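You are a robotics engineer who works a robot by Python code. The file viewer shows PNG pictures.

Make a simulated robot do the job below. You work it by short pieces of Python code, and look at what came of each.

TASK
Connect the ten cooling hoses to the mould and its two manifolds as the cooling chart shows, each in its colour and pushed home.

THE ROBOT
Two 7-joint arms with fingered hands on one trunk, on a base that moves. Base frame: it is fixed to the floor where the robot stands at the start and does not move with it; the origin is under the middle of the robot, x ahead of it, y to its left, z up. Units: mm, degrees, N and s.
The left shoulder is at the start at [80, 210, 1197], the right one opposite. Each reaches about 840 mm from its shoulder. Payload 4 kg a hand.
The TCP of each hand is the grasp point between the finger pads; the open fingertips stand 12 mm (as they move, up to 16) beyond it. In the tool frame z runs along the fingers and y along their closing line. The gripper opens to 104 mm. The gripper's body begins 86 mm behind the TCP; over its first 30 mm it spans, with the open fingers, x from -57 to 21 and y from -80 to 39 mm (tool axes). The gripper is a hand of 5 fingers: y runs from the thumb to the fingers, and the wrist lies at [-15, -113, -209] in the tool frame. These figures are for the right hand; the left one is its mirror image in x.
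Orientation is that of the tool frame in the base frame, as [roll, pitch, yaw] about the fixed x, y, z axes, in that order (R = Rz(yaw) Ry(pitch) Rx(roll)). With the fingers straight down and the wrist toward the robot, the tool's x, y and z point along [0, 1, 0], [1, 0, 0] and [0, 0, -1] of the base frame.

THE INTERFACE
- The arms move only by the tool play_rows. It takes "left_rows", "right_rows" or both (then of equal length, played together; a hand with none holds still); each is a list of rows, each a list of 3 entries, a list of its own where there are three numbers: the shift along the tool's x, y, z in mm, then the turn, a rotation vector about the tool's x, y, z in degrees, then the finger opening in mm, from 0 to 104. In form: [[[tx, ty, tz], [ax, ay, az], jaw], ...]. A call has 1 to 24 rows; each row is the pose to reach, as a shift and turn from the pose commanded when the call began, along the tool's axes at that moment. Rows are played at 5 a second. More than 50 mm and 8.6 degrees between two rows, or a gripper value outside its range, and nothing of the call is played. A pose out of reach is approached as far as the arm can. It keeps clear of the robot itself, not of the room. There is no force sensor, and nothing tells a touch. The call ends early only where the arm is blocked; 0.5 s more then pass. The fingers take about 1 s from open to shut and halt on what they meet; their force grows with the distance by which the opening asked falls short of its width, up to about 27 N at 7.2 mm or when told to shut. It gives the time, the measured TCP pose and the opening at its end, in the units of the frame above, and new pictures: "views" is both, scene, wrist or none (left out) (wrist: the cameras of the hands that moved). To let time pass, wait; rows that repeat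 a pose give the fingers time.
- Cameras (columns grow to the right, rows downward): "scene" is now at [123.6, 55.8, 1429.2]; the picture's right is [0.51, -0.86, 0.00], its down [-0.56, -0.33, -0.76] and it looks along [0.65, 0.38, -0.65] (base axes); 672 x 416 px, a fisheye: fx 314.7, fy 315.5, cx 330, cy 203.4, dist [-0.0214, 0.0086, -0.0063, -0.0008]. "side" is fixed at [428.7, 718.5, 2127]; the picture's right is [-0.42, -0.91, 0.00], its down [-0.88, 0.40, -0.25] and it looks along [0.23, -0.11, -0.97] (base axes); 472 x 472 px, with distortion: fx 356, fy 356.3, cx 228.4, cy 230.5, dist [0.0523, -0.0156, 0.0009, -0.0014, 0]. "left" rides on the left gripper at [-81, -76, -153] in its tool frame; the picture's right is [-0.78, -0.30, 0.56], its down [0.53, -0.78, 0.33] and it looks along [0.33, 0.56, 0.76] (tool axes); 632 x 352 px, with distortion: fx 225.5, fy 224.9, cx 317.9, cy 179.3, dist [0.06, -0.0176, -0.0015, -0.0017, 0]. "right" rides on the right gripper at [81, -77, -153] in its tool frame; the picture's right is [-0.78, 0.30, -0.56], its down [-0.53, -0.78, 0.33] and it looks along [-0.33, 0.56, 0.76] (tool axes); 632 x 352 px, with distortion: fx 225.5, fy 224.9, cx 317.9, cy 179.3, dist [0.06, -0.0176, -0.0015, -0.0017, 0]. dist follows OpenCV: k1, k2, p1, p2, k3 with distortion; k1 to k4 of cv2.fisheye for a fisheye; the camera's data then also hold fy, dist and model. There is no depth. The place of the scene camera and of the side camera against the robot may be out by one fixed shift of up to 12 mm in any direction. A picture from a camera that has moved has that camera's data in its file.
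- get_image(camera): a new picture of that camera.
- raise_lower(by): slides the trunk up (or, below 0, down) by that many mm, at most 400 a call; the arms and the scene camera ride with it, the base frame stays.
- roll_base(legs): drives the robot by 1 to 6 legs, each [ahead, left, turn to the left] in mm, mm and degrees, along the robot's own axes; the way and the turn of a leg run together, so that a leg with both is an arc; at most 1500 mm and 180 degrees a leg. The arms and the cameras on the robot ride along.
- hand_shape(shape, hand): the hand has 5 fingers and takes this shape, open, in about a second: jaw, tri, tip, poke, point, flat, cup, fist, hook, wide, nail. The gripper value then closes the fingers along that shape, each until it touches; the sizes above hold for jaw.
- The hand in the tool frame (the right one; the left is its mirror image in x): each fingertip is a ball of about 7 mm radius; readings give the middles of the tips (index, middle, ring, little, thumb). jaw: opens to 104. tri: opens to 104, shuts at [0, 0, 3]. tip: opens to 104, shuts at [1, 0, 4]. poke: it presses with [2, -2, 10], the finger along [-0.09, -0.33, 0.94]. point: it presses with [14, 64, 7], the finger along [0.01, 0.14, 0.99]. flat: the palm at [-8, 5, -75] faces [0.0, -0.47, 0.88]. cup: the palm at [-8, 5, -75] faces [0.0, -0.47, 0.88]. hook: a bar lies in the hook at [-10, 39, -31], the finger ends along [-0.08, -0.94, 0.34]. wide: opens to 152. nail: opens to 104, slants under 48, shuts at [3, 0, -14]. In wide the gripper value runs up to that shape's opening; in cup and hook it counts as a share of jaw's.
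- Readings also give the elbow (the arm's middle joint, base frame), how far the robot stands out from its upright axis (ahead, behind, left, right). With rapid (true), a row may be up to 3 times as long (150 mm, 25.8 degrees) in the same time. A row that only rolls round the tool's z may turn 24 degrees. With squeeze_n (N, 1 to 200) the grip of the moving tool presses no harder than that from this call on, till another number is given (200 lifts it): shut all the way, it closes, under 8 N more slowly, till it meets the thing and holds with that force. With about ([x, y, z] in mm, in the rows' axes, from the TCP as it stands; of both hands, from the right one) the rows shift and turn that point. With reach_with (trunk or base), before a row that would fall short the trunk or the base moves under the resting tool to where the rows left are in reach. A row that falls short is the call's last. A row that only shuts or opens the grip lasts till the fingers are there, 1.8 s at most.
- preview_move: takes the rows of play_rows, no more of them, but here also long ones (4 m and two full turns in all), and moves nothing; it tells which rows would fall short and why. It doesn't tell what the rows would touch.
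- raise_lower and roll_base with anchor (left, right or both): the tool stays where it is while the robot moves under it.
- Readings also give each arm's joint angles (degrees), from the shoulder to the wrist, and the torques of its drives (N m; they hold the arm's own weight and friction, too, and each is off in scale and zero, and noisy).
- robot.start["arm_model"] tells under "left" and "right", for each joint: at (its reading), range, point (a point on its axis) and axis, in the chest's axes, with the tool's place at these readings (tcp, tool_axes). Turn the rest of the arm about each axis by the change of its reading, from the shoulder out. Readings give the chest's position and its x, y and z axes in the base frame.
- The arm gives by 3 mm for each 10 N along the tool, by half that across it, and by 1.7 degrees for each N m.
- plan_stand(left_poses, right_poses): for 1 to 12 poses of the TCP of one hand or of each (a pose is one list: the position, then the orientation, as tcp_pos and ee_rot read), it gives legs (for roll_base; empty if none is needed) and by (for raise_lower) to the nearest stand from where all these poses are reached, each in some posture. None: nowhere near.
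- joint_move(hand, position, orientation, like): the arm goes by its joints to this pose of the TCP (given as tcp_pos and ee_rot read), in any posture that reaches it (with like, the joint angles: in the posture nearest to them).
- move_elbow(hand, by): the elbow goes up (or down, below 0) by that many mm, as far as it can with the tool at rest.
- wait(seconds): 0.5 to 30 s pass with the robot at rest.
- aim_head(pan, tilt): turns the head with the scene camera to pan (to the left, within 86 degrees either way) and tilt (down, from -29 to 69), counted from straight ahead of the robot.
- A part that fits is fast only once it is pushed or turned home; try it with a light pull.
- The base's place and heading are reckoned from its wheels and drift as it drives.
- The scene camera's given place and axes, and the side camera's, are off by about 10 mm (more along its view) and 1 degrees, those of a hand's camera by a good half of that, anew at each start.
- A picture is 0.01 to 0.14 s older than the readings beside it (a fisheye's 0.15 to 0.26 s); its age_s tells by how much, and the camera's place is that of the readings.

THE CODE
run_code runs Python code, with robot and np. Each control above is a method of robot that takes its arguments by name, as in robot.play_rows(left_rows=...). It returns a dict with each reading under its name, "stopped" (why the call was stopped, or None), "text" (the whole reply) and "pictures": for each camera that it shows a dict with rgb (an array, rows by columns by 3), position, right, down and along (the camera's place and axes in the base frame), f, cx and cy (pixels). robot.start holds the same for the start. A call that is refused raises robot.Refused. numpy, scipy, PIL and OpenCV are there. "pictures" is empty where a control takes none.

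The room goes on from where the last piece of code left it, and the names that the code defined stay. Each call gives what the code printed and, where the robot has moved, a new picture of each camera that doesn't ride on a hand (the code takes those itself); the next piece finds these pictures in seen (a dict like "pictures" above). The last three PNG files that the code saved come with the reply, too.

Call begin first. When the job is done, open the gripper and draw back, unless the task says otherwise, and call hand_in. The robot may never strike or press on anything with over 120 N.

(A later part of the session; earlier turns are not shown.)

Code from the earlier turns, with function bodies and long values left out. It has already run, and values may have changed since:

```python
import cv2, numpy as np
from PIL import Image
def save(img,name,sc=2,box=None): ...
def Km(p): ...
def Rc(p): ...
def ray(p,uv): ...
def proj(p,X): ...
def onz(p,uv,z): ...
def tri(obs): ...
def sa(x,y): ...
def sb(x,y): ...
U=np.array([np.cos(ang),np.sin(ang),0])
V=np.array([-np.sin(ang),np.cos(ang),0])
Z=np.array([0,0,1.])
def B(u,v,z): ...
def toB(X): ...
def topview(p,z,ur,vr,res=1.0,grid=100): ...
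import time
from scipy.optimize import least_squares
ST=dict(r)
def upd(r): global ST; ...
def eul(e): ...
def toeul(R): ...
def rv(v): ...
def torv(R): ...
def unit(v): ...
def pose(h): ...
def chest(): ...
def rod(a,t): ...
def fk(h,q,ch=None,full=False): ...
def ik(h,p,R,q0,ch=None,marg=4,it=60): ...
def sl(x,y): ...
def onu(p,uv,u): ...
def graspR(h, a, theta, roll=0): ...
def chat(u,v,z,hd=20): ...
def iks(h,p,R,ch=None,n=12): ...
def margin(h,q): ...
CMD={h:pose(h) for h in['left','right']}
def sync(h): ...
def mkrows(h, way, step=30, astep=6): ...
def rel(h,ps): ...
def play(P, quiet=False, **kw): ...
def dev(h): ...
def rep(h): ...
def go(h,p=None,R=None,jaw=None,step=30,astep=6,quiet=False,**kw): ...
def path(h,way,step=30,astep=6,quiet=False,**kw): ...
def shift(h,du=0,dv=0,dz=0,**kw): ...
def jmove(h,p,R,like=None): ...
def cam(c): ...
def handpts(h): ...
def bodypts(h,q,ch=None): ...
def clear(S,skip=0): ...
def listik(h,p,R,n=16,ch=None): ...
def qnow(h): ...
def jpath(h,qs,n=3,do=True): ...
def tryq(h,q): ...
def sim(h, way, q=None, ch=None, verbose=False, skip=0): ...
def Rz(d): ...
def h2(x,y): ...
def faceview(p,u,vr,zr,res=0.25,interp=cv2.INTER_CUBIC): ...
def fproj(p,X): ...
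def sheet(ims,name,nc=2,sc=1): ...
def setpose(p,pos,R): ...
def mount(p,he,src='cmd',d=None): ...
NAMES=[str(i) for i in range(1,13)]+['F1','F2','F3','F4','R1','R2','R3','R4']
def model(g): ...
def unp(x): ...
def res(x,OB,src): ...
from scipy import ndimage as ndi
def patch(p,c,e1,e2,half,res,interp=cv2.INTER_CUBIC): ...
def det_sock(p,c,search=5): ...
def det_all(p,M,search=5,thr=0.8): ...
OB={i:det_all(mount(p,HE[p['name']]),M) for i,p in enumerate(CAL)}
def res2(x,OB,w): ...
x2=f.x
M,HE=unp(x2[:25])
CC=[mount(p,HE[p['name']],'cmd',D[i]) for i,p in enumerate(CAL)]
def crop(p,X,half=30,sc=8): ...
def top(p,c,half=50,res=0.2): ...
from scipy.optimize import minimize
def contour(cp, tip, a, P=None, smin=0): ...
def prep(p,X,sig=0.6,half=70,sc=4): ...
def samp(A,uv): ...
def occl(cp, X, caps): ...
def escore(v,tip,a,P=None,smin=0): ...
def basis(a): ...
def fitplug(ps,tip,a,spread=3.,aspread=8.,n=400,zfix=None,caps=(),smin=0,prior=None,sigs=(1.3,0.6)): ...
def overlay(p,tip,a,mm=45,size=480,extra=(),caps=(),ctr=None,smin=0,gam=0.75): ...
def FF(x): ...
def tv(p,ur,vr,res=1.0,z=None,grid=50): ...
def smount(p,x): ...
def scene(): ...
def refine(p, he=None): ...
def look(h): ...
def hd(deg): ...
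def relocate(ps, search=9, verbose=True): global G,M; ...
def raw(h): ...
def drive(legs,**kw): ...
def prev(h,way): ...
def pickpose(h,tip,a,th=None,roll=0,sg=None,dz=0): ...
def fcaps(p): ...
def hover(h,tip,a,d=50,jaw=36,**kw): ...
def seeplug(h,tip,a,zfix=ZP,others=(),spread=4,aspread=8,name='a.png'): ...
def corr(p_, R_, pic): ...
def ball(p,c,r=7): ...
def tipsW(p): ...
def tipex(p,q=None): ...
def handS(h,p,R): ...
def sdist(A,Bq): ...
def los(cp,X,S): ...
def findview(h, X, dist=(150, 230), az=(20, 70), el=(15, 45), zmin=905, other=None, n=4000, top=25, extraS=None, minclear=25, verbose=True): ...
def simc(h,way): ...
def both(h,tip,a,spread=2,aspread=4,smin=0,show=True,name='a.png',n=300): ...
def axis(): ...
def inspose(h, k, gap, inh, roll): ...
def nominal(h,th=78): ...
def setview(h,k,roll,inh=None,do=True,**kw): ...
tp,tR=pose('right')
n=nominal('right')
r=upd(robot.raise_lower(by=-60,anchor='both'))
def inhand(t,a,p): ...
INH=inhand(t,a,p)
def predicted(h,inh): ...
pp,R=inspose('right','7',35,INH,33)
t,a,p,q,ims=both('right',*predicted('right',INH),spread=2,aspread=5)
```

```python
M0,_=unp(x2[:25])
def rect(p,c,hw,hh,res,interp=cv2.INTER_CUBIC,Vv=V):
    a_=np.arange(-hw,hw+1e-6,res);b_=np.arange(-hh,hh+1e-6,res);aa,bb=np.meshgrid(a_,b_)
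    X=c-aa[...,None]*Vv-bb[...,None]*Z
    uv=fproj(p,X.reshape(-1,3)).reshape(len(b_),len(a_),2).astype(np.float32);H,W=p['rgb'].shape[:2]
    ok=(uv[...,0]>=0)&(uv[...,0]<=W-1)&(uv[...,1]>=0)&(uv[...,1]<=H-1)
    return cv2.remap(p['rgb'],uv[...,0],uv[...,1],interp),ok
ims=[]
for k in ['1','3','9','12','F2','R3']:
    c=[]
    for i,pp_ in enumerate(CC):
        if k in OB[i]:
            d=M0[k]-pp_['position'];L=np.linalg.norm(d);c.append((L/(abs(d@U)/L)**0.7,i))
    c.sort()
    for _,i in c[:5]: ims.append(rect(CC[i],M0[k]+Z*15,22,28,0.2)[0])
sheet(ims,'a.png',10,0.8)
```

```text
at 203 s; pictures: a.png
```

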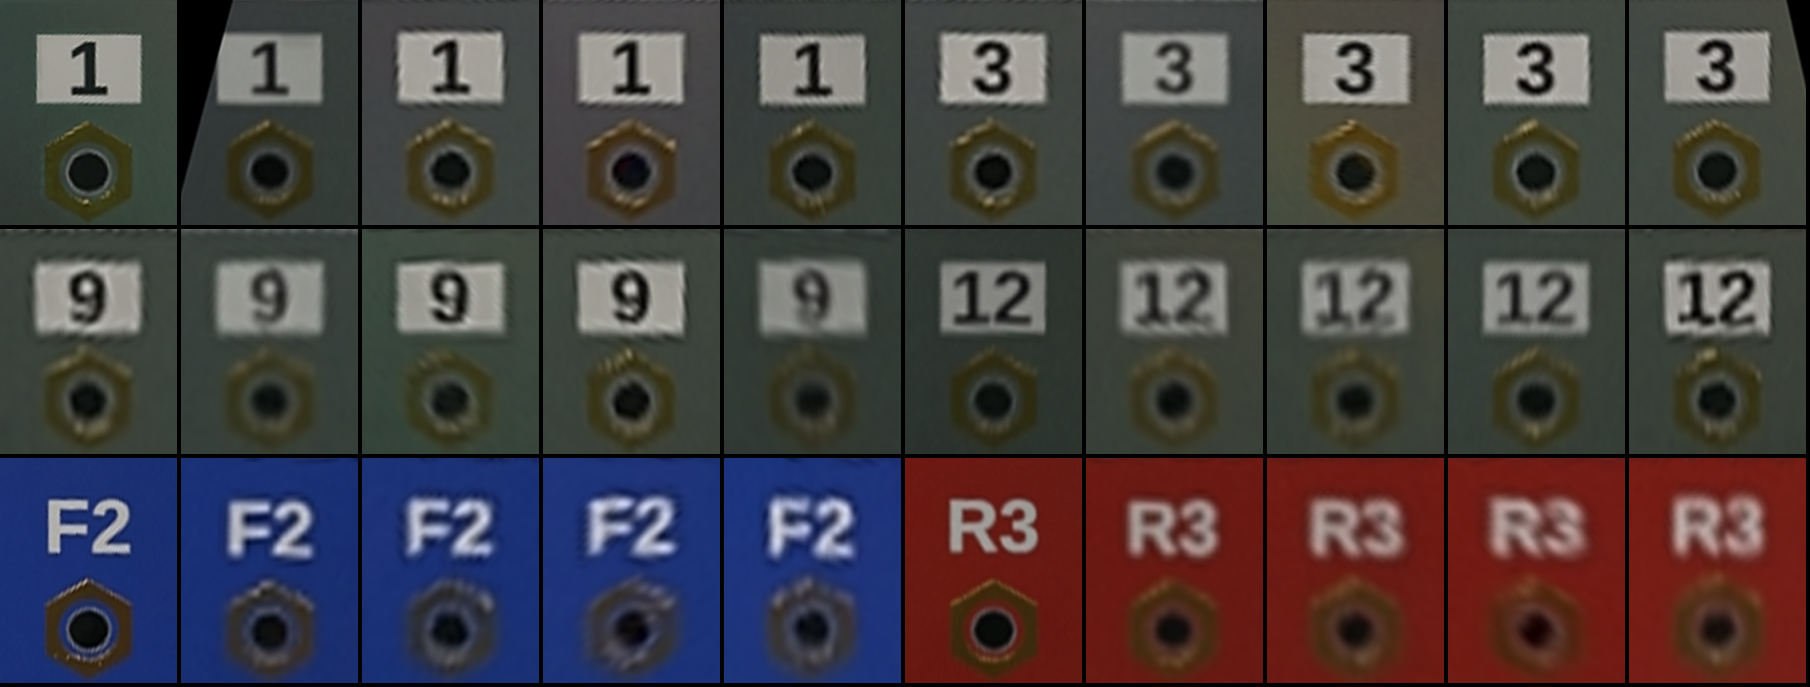

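```python
TEX={};LZ=26.;LHW,LHH,LRES=17.,12.,0.2
for k in NAMES:
    c=[]
    for i,pp_ in enumerate(CC):
        if k in OB[i]:
            d=M0[k]-pp_['position'];L=np.linalg.norm(d)
            im,ok=rect(pp_,M0[k]+Z*LZ,LHW,LHH,LRES)
            if ok.all(): c.append((L/(abs(d@U)/L)**0.7,i,im.min(2).astype(np.float32)))
    c.sort(key=lambda z:z[0]);ts=[(x[2]-x[2].mean())/x[2].std() for x in c[:5]]
    med=np.median(ts,0);ts=[(t_,1/x[0]**2) for t_,x in zip(ts,c) if (t_*med).mean()/med.std()>0.85][:3]
    TEX[k]=(sum(t_*w for t_,w in ts)/sum(w for _,w in ts)).astype(np.float32)
sheet([np.dstack([np.clip(128+60*TEX[k],0,255).astype(np.uint8)]*3) for k in NAMES],'c.png',10)
def det_label(p,c,k,search=4,sc=4):
    A=axis();Vv=np.cross(Z,A);cp=p['position'];d=c-cp;L=np.linalg.norm(d)
    if (d@A)/L<0.07 or d@p['along']<0.3*L: return None,0
    cs=fproj(p,[c+sv*LHW*Vv+sz*LHH*Z for sv in(-1,1) for sz in(-1,1)]);H,W=p['rgb'].shape[:2]
    x0,y0=np.floor(cs.min(0)).astype(int);x1,y1=np.ceil(cs.max(0)).astype(int)
    if x0<2 or y0<2 or x1>W-3 or y1>H-3: return None,0
    if cv2.contourArea(cs[[0,1,3,2]].astype(np.float32))<70: return None,0
    if max(x1-x0,y1-y0)>60: sc=2
    xs=x0+np.arange((x1-x0)*sc+1)/sc;ys=y0+np.arange((y1-y0)*sc+1)/sc
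    gx,gy=np.meshgrid(np.linspace(xs[0],xs[-1],9),np.linspace(ys[0],ys[-1],9));rr=ray(p,np.c_[gx.ravel(),gy.ravel()])
    rr=rr/(rr@p['along'])[:,None]
    iy,ix=np.meshgrid(np.linspace(0,8,len(ys)),np.linspace(0,8,len(xs)),indexing='ij')
    rr=np.stack([ndi.map_coordinates(rr[:,j].reshape(9,9),[iy,ix],order=1) for j in range(3)],-1)
    den=rr@A;X=cp+rr*((d@A)/np.maximum(den,1e-3))[...,None]-c
    tx=((LHW-X@Vv)/LRES).astype(np.float32);ty=((LHH-X@Z)/LRES).astype(np.float32)
    mk=((tx>=0)&(tx<=2*LHW/LRES)&(ty>=0)&(ty<=2*LHH/LRES)).astype(np.float32)
    T=cv2.GaussianBlur(cv2.remap(TEX[k],tx,ty,cv2.INTER_LINEAR,borderMode=cv2.BORDER_REPLICATE),(0,0),0.6*sc)
    Mx=np.array([[1/sc,0,x0-search],[0,1/sc,y0-search]],np.float32)
    I=cv2.warpAffine(p['rgb'].min(2).astype(np.float32),Mx,(len(xs)+2*search*sc,len(ys)+2*search*sc),flags=cv2.INTER_CUBIC|cv2.WARP_INVERSE_MAP,borderMode=cv2.BORDER_REPLICATE)
    m=np.nan_to_num(cv2.matchTemplate(I,T,cv2.TM_CCOEFF_NORMED,mask=mk),nan=0,posinf=0,neginf=0)
    j,i=np.unravel_index(m.argmax(),m.shape)
    if min(i,j)==0 or max(i,j)==m.shape[0]-1: return None,0
    sub=lambda a,b,c_:0.5*(a-c_)/(a-2*b+c_)
    return fproj(p,c)[0]+np.array([i+sub(*m[j,i-1:i+2]),j+sub(*m[j-1:j+2,i])])/sc-search,float(m.max())
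USED=set()
def det_marks(p,Mx=None,search=4,thr=0.86):
    Mx=Mx or M;o={}
    for k in NAMES:
        uv,sc=det_label(p,Mx[k]+Z*LZ,k,search)
        if uv is not None and sc>thr:o['L'+k]=uv
    o.update({k:v for k,v in det_all(p,Mx).items() if k not in USED})
    return o
def mark(k,Mx=None):
    Mx=Mx or M
    return Mx[k[1:]]+Z*LZ if k[0]=='L' else Mx[k]
def refine(p,he=None):
    h=p['name'];dm=np.r_[p['tool'][0]-p['cmd'][0],torv(p['tool'][1]@p['cmd'][1].T)]
    w=0.6 if np.linalg.norm(dm[:3])<4 and np.linalg.norm(dm[3:])<0.8 else 1.0
    q=mount(p,HE[h],'cmd',w*dm);ob=det_marks(q);d=w*dm;rms=0
    if len(ob)>=1:
        Xm=np.array([mark(k) for k in ob]);uv=np.array(list(ob.values()));L=np.linalg.norm(Xm-q['position'],axis=1)
        sg=np.hypot(0.2,0.25*p['f']/L)[:,None]
        f=least_squares(lambda dd:np.r_[((fproj(mount(p,HE[h],'cmd',dd),Xm)-uv)/sg).ravel(),(dd-w*dm)/np.array([.8,.8,.8,.25,.25,.25])],d,loss='soft_l1')
        d=f.x;q=mount(p,HE[h],'cmd',d);rms=float(np.sqrt(np.mean((fproj(q,Xm)-uv)**2)))
    q['ob']=ob;q['d']=d;q['rms']=round(rms,2);q['true']=(p['cmd'][0]+d[:3],rv(d[3:])@p['cmd'][1]);return q
t0=time.time()
t,a,p,q,ims=both('right',t,a,spread=1.5,aspread=4)
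print(toB(t-M['7']));
for z in(p,q): print(z['d'].round(2).tolist(),z['rms'],{k:(v-fproj(z,mark(k))[0]).round(1).tolist() for k,v in z['ob'].items()})
print(time.time()-t0)
```

```text
tip [1061.7  441.5  915.7] head 0.6 pitch -2.7 sc 41 | in hand c [-1.2 -4.1  3.5] theta 78.2 yaw 2.2 w 13.3 t 202.4
[-35.   -1.3  -0.7]
[0.79, -1.52, -0.45, 0.04, 0.07, -0.08] 0.08 {'L7': [-0.1, 0.1], 'L8': [-0.0, 0.0], 'L9': [0.0, -0.1]}
[-2.26, 0.07, 1.15, -0.08, -0.14, -0.35] 0.1 {'L8': [0.2, -0.0], 'L9': [-0.1, -0.1]}
5.29494047164917
at 203 s; pictures: c.png, a.png
```

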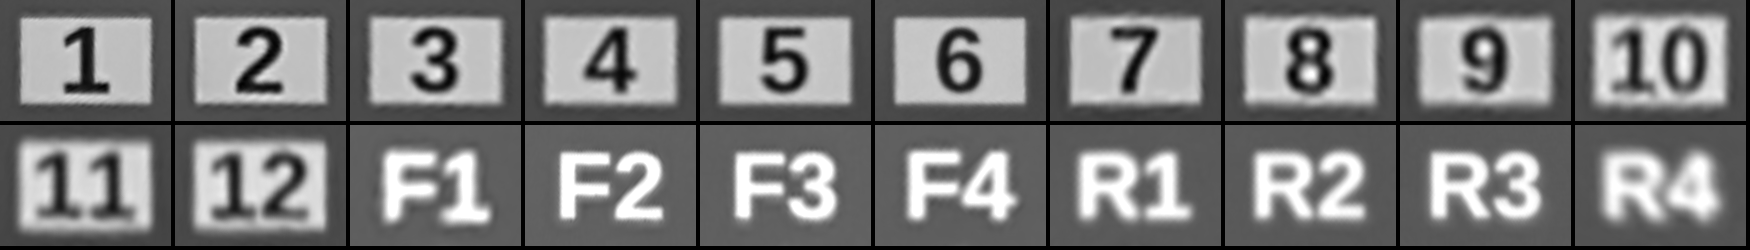

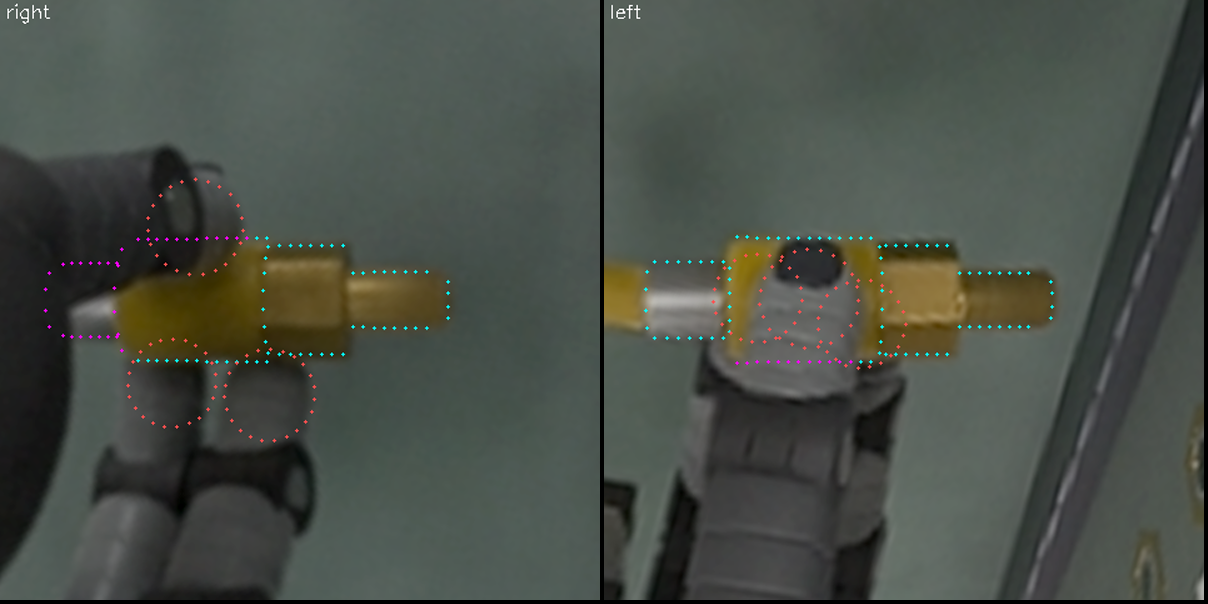

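```python
def refine(p,he=None):
    h=p['name'];dm=np.r_[p['tool'][0]-p['cmd'][0],torv(p['tool'][1]@p['cmd'][1].T)]
    w=0.6 if np.linalg.norm(dm[:3])<4 and np.linalg.norm(dm[3:])<0.8 else 1.0
    q=mount(p,HE[h],'cmd',w*dm);d=w*dm;rms=0;ob={}
    for it in range(2):
        o=det_marks(q,search=8 if it==0 else 4,thr=0.86 if it==0 else 0.8)
        if not o: break
        ob=o
        Xm=np.array([mark(k) for k in ob]);uv=np.array(list(ob.values()));L=np.linalg.norm(Xm-q['position'],axis=1)
        sg=np.hypot(0.2,0.3*p['f']/L)[:,None]
        f=least_squares(lambda dd:np.r_[((fproj(mount(p,HE[h],'cmd',dd),Xm)-uv)/sg).ravel(),(dd-w*dm)/np.array([1.2,1.2,1.2,.3,.3,.3])],d,loss='soft_l1')
        d=f.x;q=mount(p,HE[h],'cmd',d);rms=float(np.sqrt(np.mean((fproj(q,Xm)-uv)**2)))
    q['ob']=ob;q['d']=d;q['rms']=round(rms,2);q['true']=(p['cmd'][0]+d[:3],rv(d[3:])@p['cmd'][1]);return q
t,a,p,q,ims=both('right',t,a,spread=1.5,aspread=4)
print(toB(t-M['7']));
for z in(p,q): print(z['d'].round(2).tolist(),z['rms'],{k:(v-fproj(z,mark(k))[0]).round(1).tolist() for k,v in z['ob'].items()})
def ring(k,r=5): 
    t_=np.linspace(0,2*np.pi,20)[:,None];return M[k]+r*(np.cos(t_)*V+np.sin(t_)*Z)
def labelbox(k): return np.array([M[k]+Z*25.7+sv*13*V+sz*8.5*Z for sv in(-1,0,1) for sz in(-1,0,1)])
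sheet([overlay(z,t,a,mm=60,size=700,ctr=M['7']-U*20,extra=[(ring('7'),(0,255,0)),(labelbox('7'),(255,0,0)),(labelbox('8'),(255,0,0)),(labelbox('1'),(255,0,0))]) for z in(p,q)],'a.png',2)
```

```text
tip [1061.4  441.3  916. ] head 0.4 pitch -3.1 sc 40 | in hand c [-1.5 -4.4  3.1] theta 78.0 yaw 2.7 w 13.3 t 202.4
[-35.3  -1.4  -0.3]
[0.77, -1.58, -0.26, 0.12, 0.06, -0.03] 0.05 {'L1': [-0.1, 0.1], 'L2': [-0.0, 0.1], 'L7': [-0.0, 0.0], 'L8': [-0.0, -0.1], 'L9': [0.0, -0.0]}
[-2.3, -1.31, 1.41, -0.01, -0.05, -0.02] 0.17 {'L1': [-0.3, -0.1], 'L7': [-0.2, 0.2], 'L8': [-0.0, 0.1], 'L9': [0.1, -0.0], 'L10': [0.1, -0.0], '1': [-0.0, -0.1], '2': [0.2, -0.0], '7': [-0.1, 0.0], 'F4': [0.4, -0.1]}
at 203 s; pictures: a.png
```

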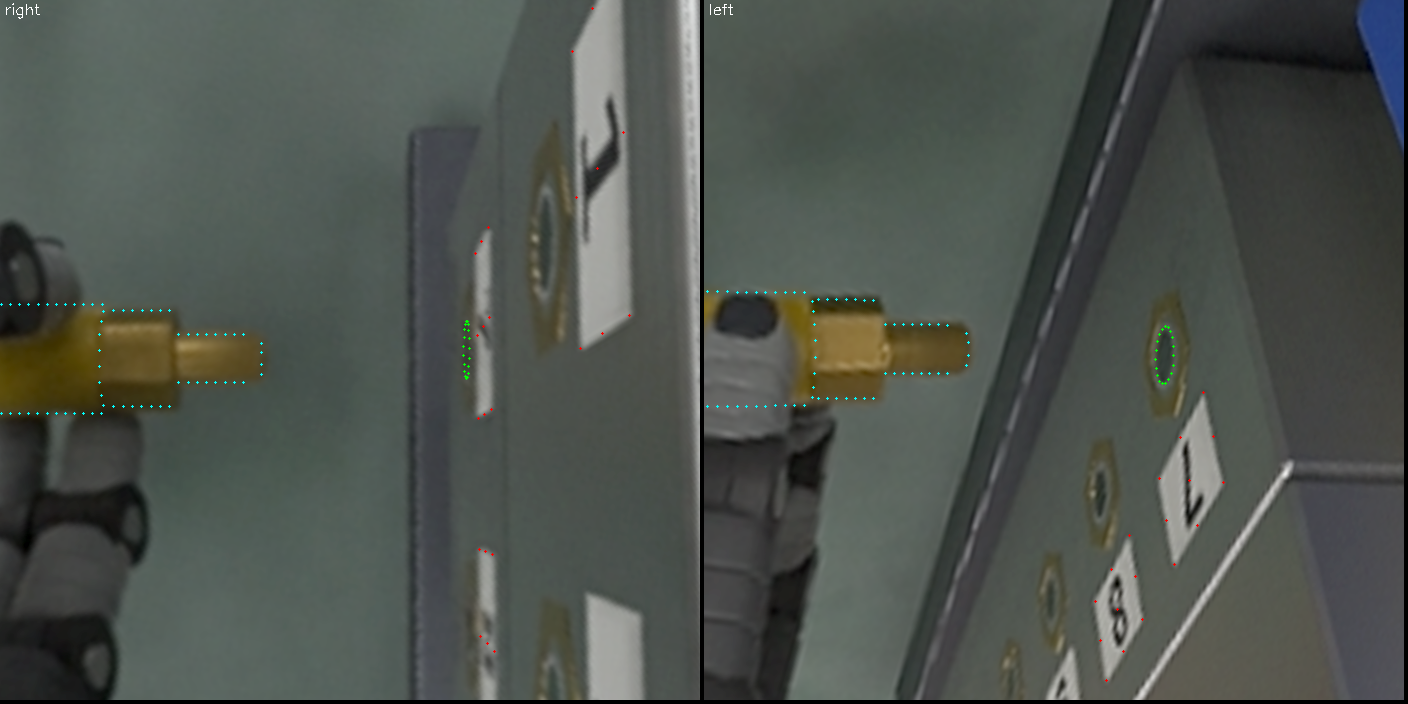

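```python
def align(h,k,t,a,gap,gain=1.0,again=1.0,**kw):
    # rigid correction of the commanded pose: tip -> gap before socket k, axis -> socket axis
    A=axis();ax=np.cross(a,A);dR=rod(unit(ax),again*np.arcsin(np.linalg.norm(ax))) if np.linalg.norm(ax)>1e-6 else np.eye(3)
    e=M[k]-A*gap-t;el=e-A*(e@A);tn=t+A*(e@A)+gain*el
    p0,R0=CMD[h];go(h,tn+dR@(p0-t),dR@R0,quiet=True,**{**dict(step=8,astep=2),**kw});return tn,dR@a
t,a=align('right','7',t,a,28)
t,a,p,q,ims=both('right',t,a,spread=1,aspread=3);print(toB(t-M['7']),list(p['ob']))
t,a=align('right','7',t,a,4,again=0.5)
def depth(h,k,d0,rng_=8,name='a.png',q=None,show=True):
    # plug depth in socket k seen by camera h (one view): scan depth, small lateral shift and tilt
    q=q or look(h);A=axis();e=unit(np.cross(A,M[k]-q['position']));v=prep(q,M[k]-A*15,0.6);best=[]
    for d in np.arange(d0-rng_,min(d0+rng_,16.1),0.5):
        for l in(-2,-1,0,1,2):
            best.append((escore(v,M[k]+A*d+e*l,A,None,max(0,d+1))/contour(q['position'],M[k]+A*d,A,None,max(0,d+1))[2].sum(),d,l))
    sc,d,l=max(best)
    def F(x):
        aa=unit(A+e*np.radians(x[2]*2));sm=max(0,d+1);return -escore(v,M[k]+A*x[0]+e*x[1],aa,None,sm)
    r_=minimize(F,[d,l,0],method='Nelder-Mead',options=dict(initial_simplex=np.array([d,l,0])+np.vstack([np.zeros(3),np.eye(3)*0.5]),xatol=0.03,fatol=0.01));x=r_.x
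    tt=M[k]+A*x[0]+e*x[1];aa=unit(A+e*np.radians(x[2]*2))
    print('socket',k,'depth %.1f lateral %.1f (dir %s) tilt %.1f sc %.2f marks %d'%(x[0],x[1],toB(e).round(2).tolist(),2*x[2],sc,len(q['ob'])))
    im=overlay(q,tt,aa,mm=40,size=500,ctr=M[k]-A*18,extra=[(ring(k),(0,255,0))],smin=max(0,x[0]))
    if show: Image.fromarray(im).save(name)
    return x,im,e
x,im,e=depth('left','7',-4);rep('right')
```

```text
tip [1068.3  443.1  916.5] head -0.1 pitch 0.3 sc 39 | in hand c [-1.3 -4.3  3.3] theta 78.2 yaw 2.5 w 13.3 t 203.8
[-28.3   0.3   0.2] ['L1', 'L2', 'L7', 'L8', 'L9']
socket 7 depth -4.0 lateral 0.6 (dir [0.0, 0.61, -0.79]) tilt 0.6 sc 0.48 marks 9
right at [1056.4  439.4  917. ] dev [-0.4  0.4 -0. ] [-0.2 -0.2  0.1] w 13.3 q [ -15   87 -111   42  -88   71  -26] elb [ 844.  177. 1235.]
at 205 s; pictures: scene, side, a.png
```

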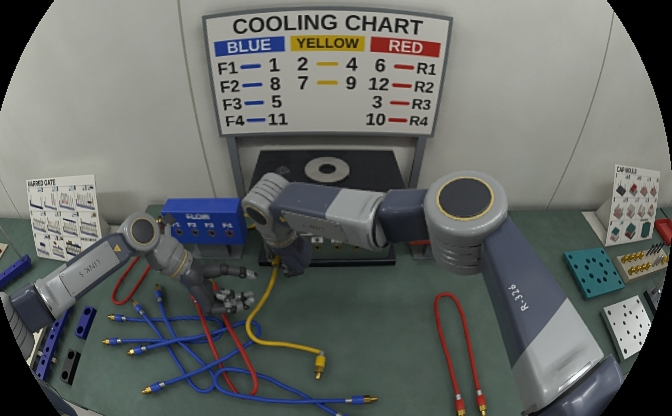

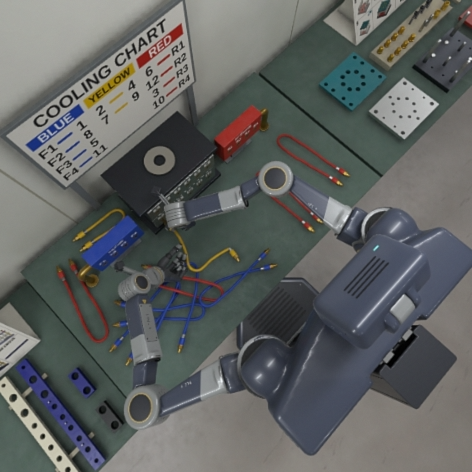

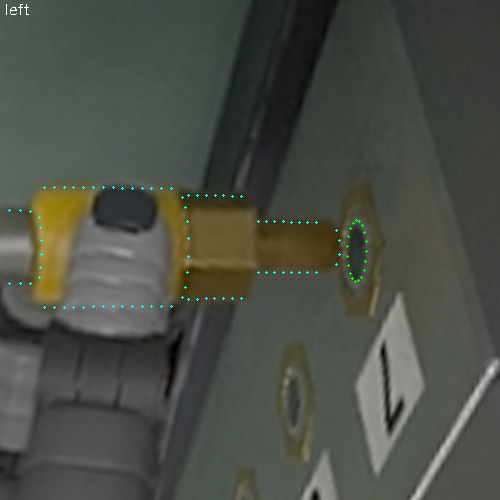

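```python
def adv(h,d,lat=None,step=3,**kw):
    go(h,CMD[h][0]+axis()*d+(0 if lat is None else lat),step=step,quiet=True,**kw)
    print(' adv',d,'dev',*dev(h),'tq',ST[h+'_joint torques'],'w',ST[h+'_gripper_width'])
ims=[]
print(ST['right_joint torques'])
adv('right',0,-e*0.4)
adv('right',9);x,im,e=depth('left','7',4);ims.append(im)
if x[0]>2.5:
    adv('right',5);x,im,e=depth('left','7',9);ims.append(im)
    adv('right',5);x,im,e=depth('left','7',12);ims.append(im)
sheet(ims,'a.png',3)
```

```text
[1.44, 17.17, 1.96, -0.43, -0.49, 0.03, -0.22]
 adv 0 dev [0.4 0.3 1.6] [-0.1 -0.3  0.1] tq [1.13, 16.87, 2.24, -0.91, -0.41, 0.14, -0.28] w 13.3
 adv 9 dev [0.7 1.5 0.8] [-0.1 -0.1  0. ] tq [1.56, 17.94, 2.11, -2.03, -1.0, -0.51, -0.2] w 13.3
socket 7 depth 3.4 lateral -0.3 (dir [0.0, 0.62, -0.79]) tilt 0.8 sc 0.50 marks 7
 adv 5 dev [-1.1  0.   0.8] [-0.1  0.2  0.2] tq [2.47, 18.77, 1.66, -2.97, -1.47, -0.92, -0.12] w 13.3
socket 7 depth 4.7 lateral -0.2 (dir [0.0, 0.62, -0.79]) tilt -0.3 sc 0.51 marks 7
 adv 5 dev [-3.3  0.6  1.5] [-0.1  0.2  0.2] tq [3.39, 19.3, 1.25, -2.92, -1.76, -1.27, -0.07] w 11.9
socket 7 depth 12.1 lateral 1.8 (dir [0.0, 0.61, -0.79]) tilt -2.2 sc 0.44 marks 0
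at 208 s; pictures: scene, side, a.png
```

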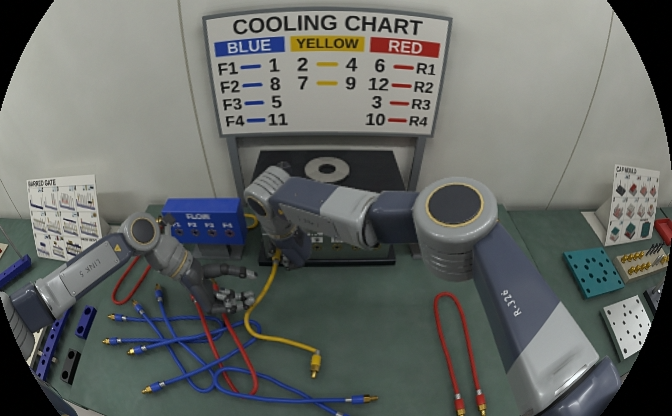

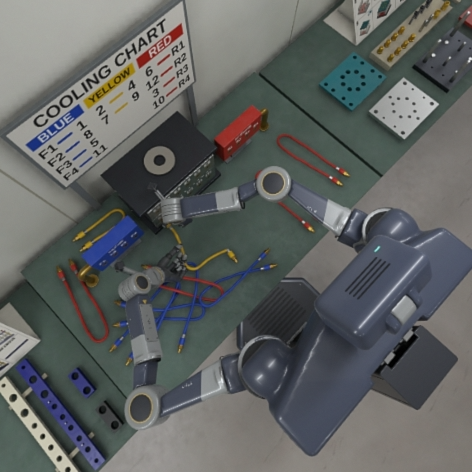

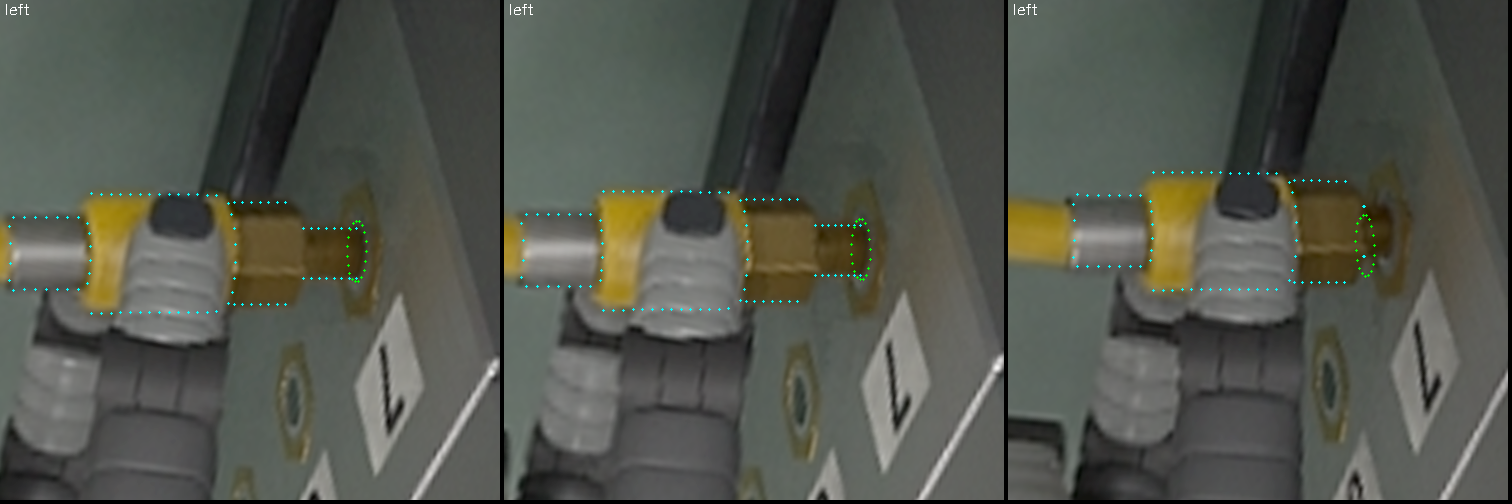

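```python
LASTD={}
def refine(p,he=None):
    h=p['name'];dm=np.r_[p['tool'][0]-p['cmd'][0],torv(p['tool'][1]@p['cmd'][1].T)]
    w=0.6 if np.linalg.norm(dm[:3])<4 and np.linalg.norm(dm[3:])<0.8 else 1.0
    d0=w*dm;sg0=np.array([1.2,1.2,1.2,.3,.3,.3])
    L_=LASTD.get(h)
    if L_ is not None and w<1 and np.linalg.norm(L_[0][0]-p['cmd'][0])<45 and np.linalg.norm(torv(L_[0][1].T@p['cmd'][1]))<8: d0=L_[1]
    best=None
    for start in ([d0,w*dm] if L_ is not None and d0 is L_[1] else [d0]):
        d=start;q=mount(p,HE[h],'cmd',d);rms=0;ob={}
        for it,(se,th) in enumerate([(10,0.84),(4,0.8)]):
            o=det_marks(q,search=se,thr=th)
            if not o: break
            ob=o
            Xm=np.array([mark(k) for k in ob]);uv=np.array(list(ob.values()));L=np.linalg.norm(Xm-q['position'],axis=1)
            sg=np.hypot(0.2,0.3*p['f']/L)[:,None]
            f=least_squares(lambda dd:np.r_[((fproj(mount(p,HE[h],'cmd',dd),Xm)-uv)/sg).ravel(),(dd-d0)/sg0],d,loss='soft_l1')
            d=f.x;q=mount(p,HE[h],'cmd',d);rms=float(np.sqrt(np.mean((fproj(q,Xm)-uv)**2)))
        if best is None or len(ob)>len(best[1]): best=(q,ob,d,rms)
        if len(ob)>=2: break
    q,ob,d,rms=best
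    if len(ob)>=2: LASTD[h]=(p['cmd'],d)
    q['ob']=ob;q['d']=d;q['rms']=round(rms,2);q['true']=(p['cmd'][0]+d[:3],rv(d[3:])@p['cmd'][1]);return q
LASTD['left']=(q['cmd'],q['d'])
def force(h,tq0):
    pp,RR,pts,axs=fk(h,qnow(h),None,True);J=np.cross(axs,pp-pts)/1000;dt=np.array(ST[h+'_joint torques'])-tq0
    W=np.array([1,0.6,1,1,3,3,3.]);return toB(np.linalg.lstsq(J*W[:,None],dt*W,rcond=None)[0])
TQ0=np.array([1.3,17.0,2.1,-0.7,-0.45,0.08,-0.25])
ims=[]
x,im,e=depth('left','7',9);ims.append(im);print(force('right',TQ0))
for i in range(2):
    adv('right',4);x,im,e=depth('left','7',11);ims.append(im);print(force('right',TQ0))
sheet(ims,'a.png',3)
```

```text
socket 7 depth 9.0 lateral -0.3 (dir [0.0, 0.62, -0.79]) tilt -0.8 sc 0.47 marks 7
[ 8.8  1.3 -1.4]
 adv 4 dev [-2.3 -0.4  1.2] [-0.1  0.2  0.3] tq [2.38, 18.7, 1.22, -3.07, -1.52, -1.32, -0.06] w 13.0
socket 7 depth 9.0 lateral -0.6 (dir [0.0, 0.62, -0.79]) tilt -3.6 sc 0.42 marks 4
[ 8.4  2.1 -2.2]
 adv 4 dev [ 0.1 -1.1  2.6] [-0.  -0.   0.2] tq [2.22, 17.09, 0.7, -1.53, -1.04, -1.02, -0.09] w 13.0
socket 7 depth 8.6 lateral -0.6 (dir [0.0, 0.62, -0.79]) tilt -3.7 sc 0.47 marks 4
[ 6.5  2.1 -4.6]
at 210 s; pictures: scene, side, a.png
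```

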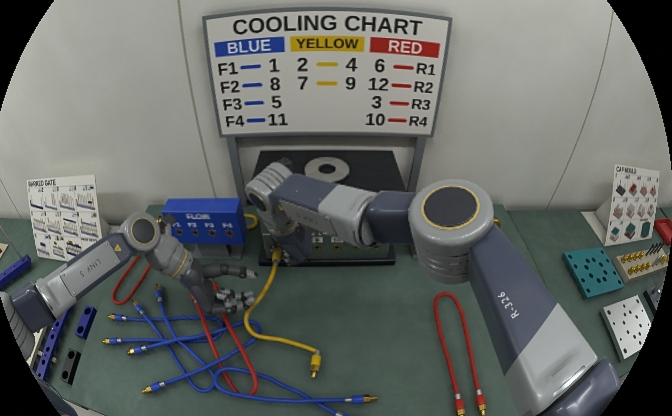

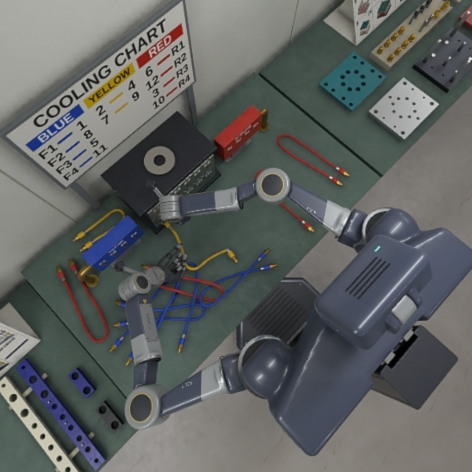

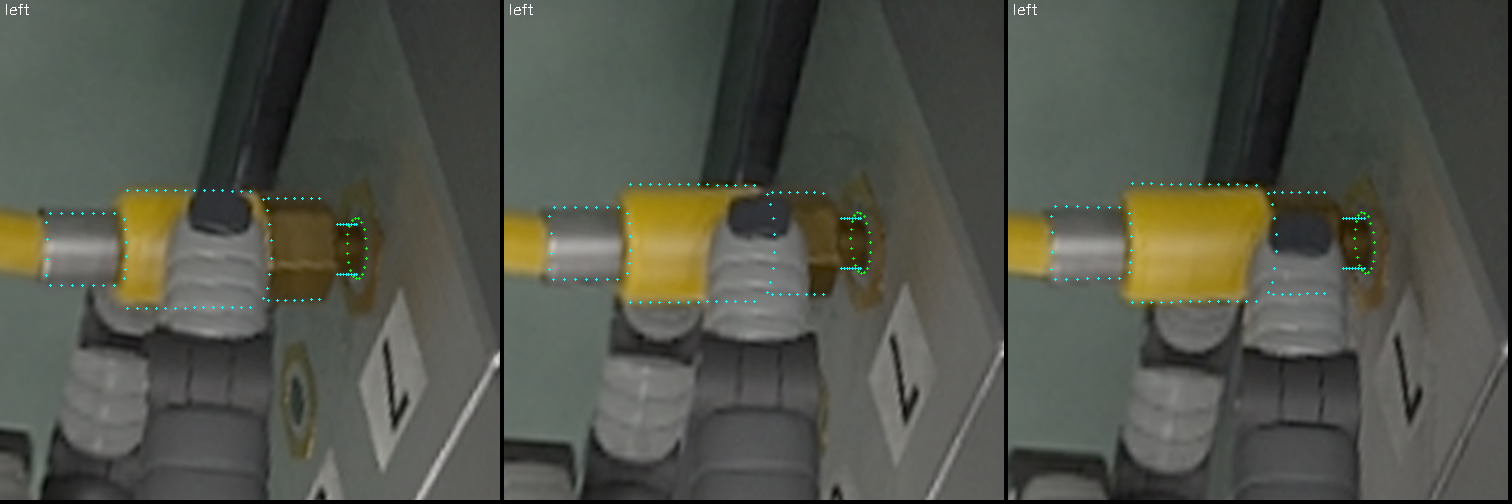

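```python
ims=[]
go('right',jaw=25,quiet=True);x,im,e=depth('left','7',9);ims.append(im);print(ST['right_gripper_width'])
adv('right',-17,step=4);x,im,e=depth('left','7',9);ims.append(im)
TQ0=np.array(ST['right_joint torques'])
sheet(ims,'a.png',3)
```

```text
socket 7 depth 8.5 lateral -0.7 (dir [0.0, 0.61, -0.79]) tilt -3.7 sc 0.43 marks 3
21.9
 adv -17 dev [ 2.5 -0.7  1.8] [-0.1 -0.3  0.2] tq [0.75, 16.39, 1.88, -0.93, -0.31, 0.16, -0.31] w 25.4
socket 7 depth 8.9 lateral -0.6 (dir [0.0, 0.61, -0.79]) tilt -3.8 sc 0.44 marks 6
at 213 s; pictures: scene, side, a.png
```

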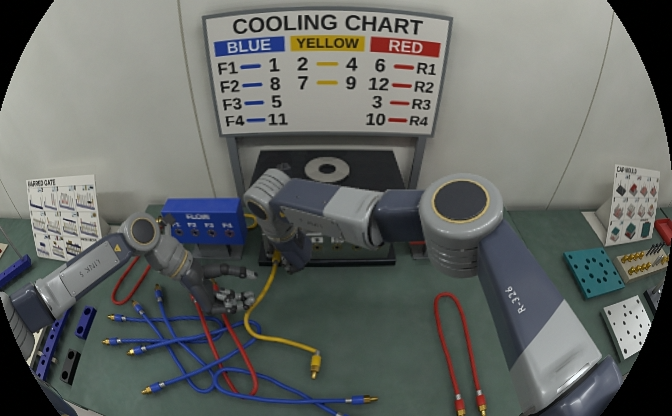

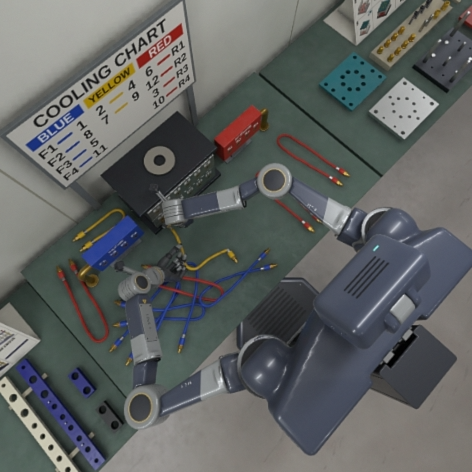

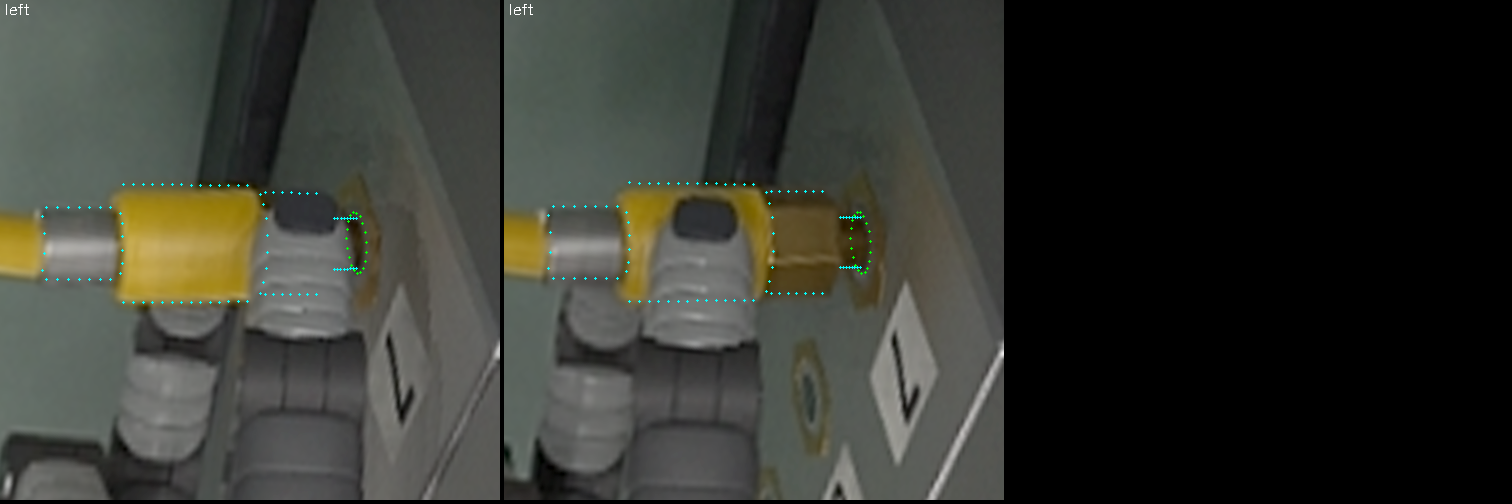

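```python
ims=[]
go('right',CMD['right'][0]-axis()*2+CMD['right'][1][:,2]*2,quiet=True)
go('right',jaw=0,squeeze_n=200);x,im,e=depth('left','7',9);ims.append(im);print(force('right',TQ0))
for d in(5,4,4):
    adv('right',d);x,im,e=depth('left','7',12);ims.append(im);print(force('right',TQ0))
    if x[0]>13.5: break
sheet(ims,'a.png',4)
```

```text
right at [1067.4  438.1  916.1] dev [ 2.2 -1.6  0.4] [-0.1 -0.2  0.2] w 12.4 q [ -16   86 -111   38  -88   71  -29] elb [ 842.  179. 1233.]
socket 7 depth 9.1 lateral -0.1 (dir [0.0, 0.62, -0.79]) tilt -2.0 sc 0.45 marks 7
[ 0.8  1.1 -0. ]
 adv 5 dev [-1.6 -0.1  1. ] [-0.2 -0.   0.2] tq [2.15, 17.87, 1.54, -1.89, -1.17, -0.92, -0.11] w 10.6
socket 7 depth 9.2 lateral 0.1 (dir [0.0, 0.62, -0.79]) tilt -0.3 sc 0.45 marks 6
[ 6.2  1.7 -1.4]
 adv 4 dev [-4.7  0.3  0.7] [-0.2  0.2  0.2] tq [3.14, 18.8, 1.22, -4.04, -2.05, -1.9, -0.04] w 9.8
socket 7 depth 9.2 lateral 0.1 (dir [0.0, 0.62, -0.79]) tilt -1.7 sc 0.45 marks 8
[12.6  3.  -3.1]
 adv 4 dev [-7.1  0.9  0.7] [-0.2  0.4  0.3] tq [4.01, 20.39, 1.0, -5.38, -2.77, -2.33, 0.07] w 9.8
socket 7 depth 9.1 lateral 0.1 (dir [0.0, 0.62, -0.79]) tilt -0.9 sc 0.43 marks 8
[16.   2.7 -2. ]
at 216 s; pictures: scene, side
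```

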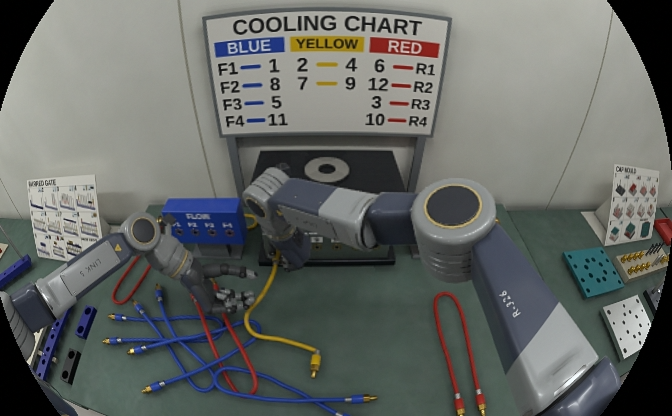

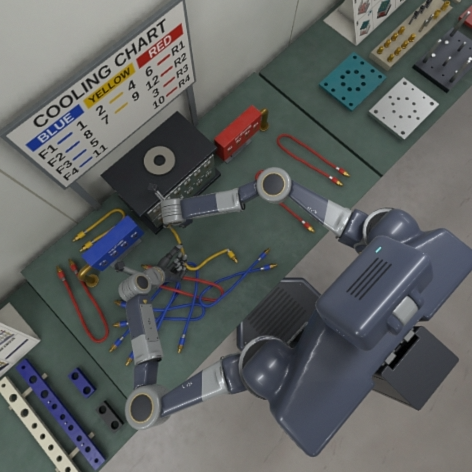

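```python
ims=[ims[-1]]
for d in(4,3):
    adv('right',d);x,im,e=depth('left','7',12);ims.append(im);print(force('right',TQ0))
    if x[0]>11: break
sheet(ims,'b.png',3)
```

```text
adv 4 dev [-9.1 -0.4 -0. ] [-0.2  0.5  0.4] tq [4.63, 21.21, 0.69, -6.03, -3.1, -2.8, 0.15] w 10.3
socket 7 depth 9.3 lateral 0.3 (dir [0.0, 0.62, -0.79]) tilt -0.8 sc 0.44 marks 7
[18.5  3.  -2.2]
 adv 3 dev [-9.5  0.5  0.4] [-0.3  0.8  0.4] tq [4.88, 21.65, 0.51, -6.21, -3.26, -3.09, 0.16] w 10.0
socket 7 depth 11.1 lateral 0.4 (dir [0.0, 0.62, -0.79]) tilt 0.0 sc 0.43 marks 7
[19.9  3.3 -2.3]
at 218 s; pictures: scene, side, a.png, b.png
```

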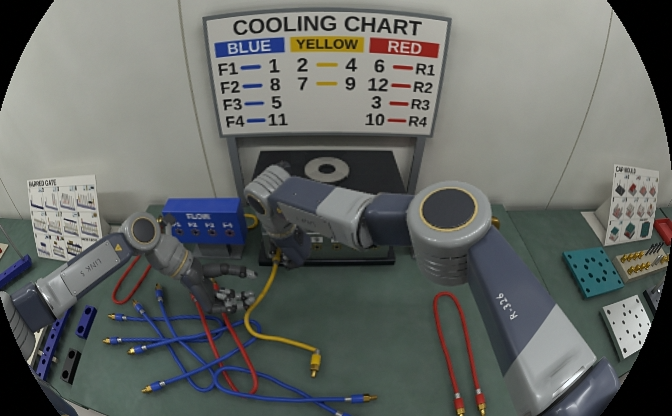

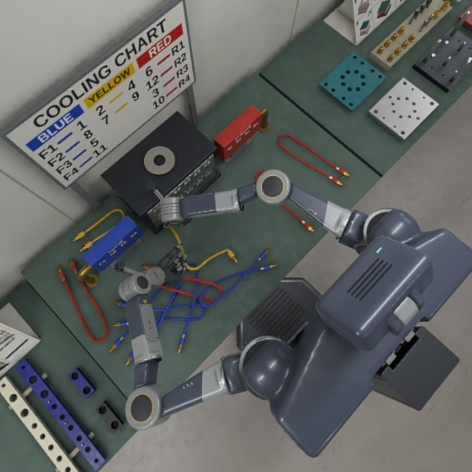

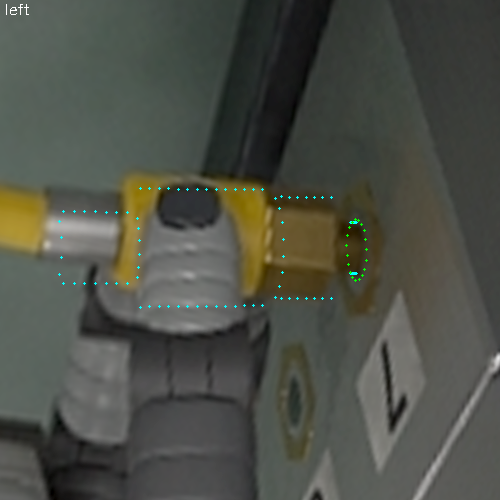

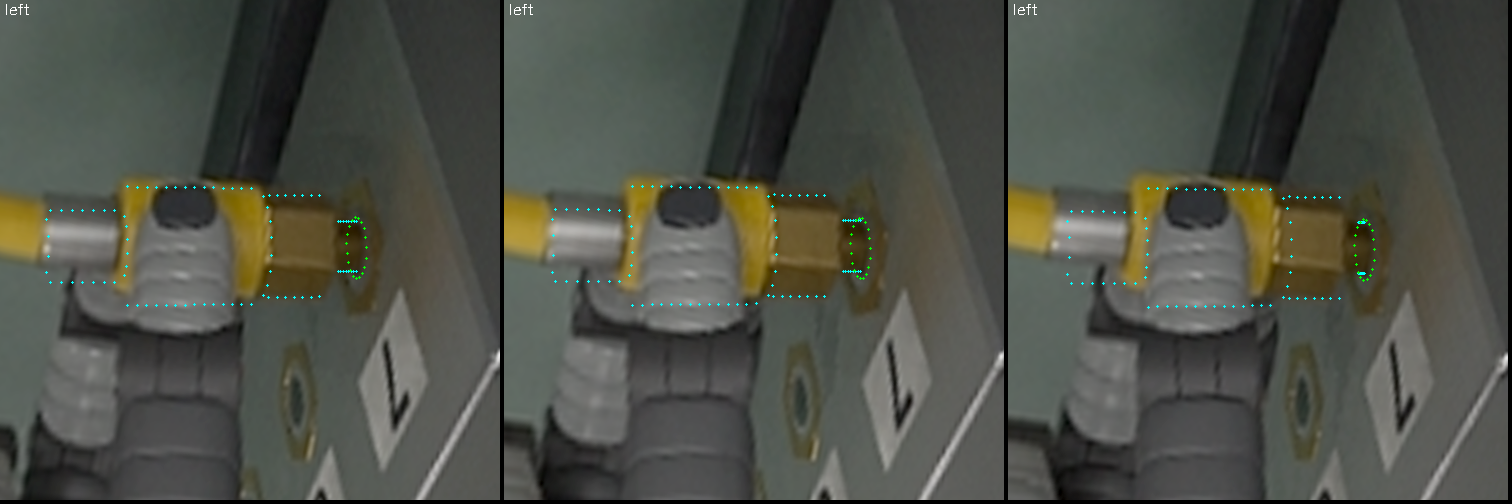

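```python
def depth(h,k,d0,rng_=8,name='a.png',q=None,show=True):
    q=q or look(h);A=axis();e=unit(np.cross(A,M[k]-q['position']));v=prep(q,M[k]-A*15,0.7);best=[]
    def pl(d,l,ti):
        aa=unit(A+e*np.tan(np.radians(ti)));return M[k]+e*l+aa*d,aa
    for d in np.arange(d0-rng_,min(d0+rng_,16.1),1.0):
        sm=max(0,d+1);W=contour(q['position'],M[k]+A*d,A,None,sm)[2].sum()
        for l in((-2,-1,0,1,2) if d<2 else(-0.7,0.7)):
            for ti in((-2,0,2) if d<2 else(-9,-6,-3,0,3,6,9)):
                best.append((escore(v,*pl(d,l,ti),None,sm)/W,d,l,ti))
    best.sort(reverse=True);out=[]
    for sc,d,l,ti in best[:4]:
        sm=max(0,d+1);W=contour(q['position'],M[k]+A*d,A,None,sm)[2].sum()
        r_=minimize(lambda x:-escore(v,*pl(x[0],x[1],2*x[2]),None,sm)/W+(0.004*x[1]**2 if d>=2 else 0),[d,l,ti/2],method='Nelder-Mead',options=dict(initial_simplex=np.array([d,l,ti/2])+np.vstack([np.zeros(3),np.eye(3)*0.5]),xatol=0.03,fatol=1e-4));out.append((r_.fun,r_.x))
    sc,x=min(out,key=lambda z:z[0]);x=x*[1,1,2];tt,aa=pl(*x)
    print('socket',k,'depth %.1f lateral %.1f (dir %s) tilt %.1f sc %.2f marks %d'%(x[0],x[1],toB(e).round(2).tolist()[1:],x[2],-sc,len(q['ob'])))
    im=overlay(q,tt,aa,mm=40,size=440,ctr=M[k]-A*20,extra=[(ring(k),(0,255,0))],smin=max(0,x[0]))
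    if show: Image.fromarray(im).save(name)
    return x,im,e
ims=[]
for d in(-14,-4,-4):
    adv('right',d);x,im,e=depth('left','7',9,show=False);ims.append(im);print(force('right',TQ0))
sheet(ims,'b.png',3)
```

```text
adv -14 dev [ 3.1 -0.5  2.2] [-0.1 -0.4 -0.1] tq [0.71, 15.51, 1.34, 0.2, -0.12, 0.07, -0.26] w 9.9
socket 7 depth 8.8 lateral 0.0 (dir [0.61, -0.79]) tilt -4.9 sc 0.49 marks 6
[ 0.   0.7 -2.4]
 adv -4 dev [ 3.  -1.   0.5] [-0.1 -0.4 -0.1] tq [0.61, 14.8, 1.54, 0.68, 0.09, 0.4, -0.36] w 10.3
socket 7 depth 8.5 lateral 0.0 (dir [0.61, -0.79]) tilt -4.5 sc 0.49 marks 6
[-1.7  0.1 -2.3]
 adv -4 dev [ 5.7 -2.1  1.7] [-0.  -0.3 -0.2] tq [-1.31, 13.42, 1.92, 1.69, 0.7, 0.79, -0.45] w 10.2
socket 7 depth 7.6 lateral -0.0 (dir [0.61, -0.79]) tilt -3.5 sc 0.50 marks 6
[-5.3  0.6 -2.4]
at 221 s; pictures: scene, side, b.png
```

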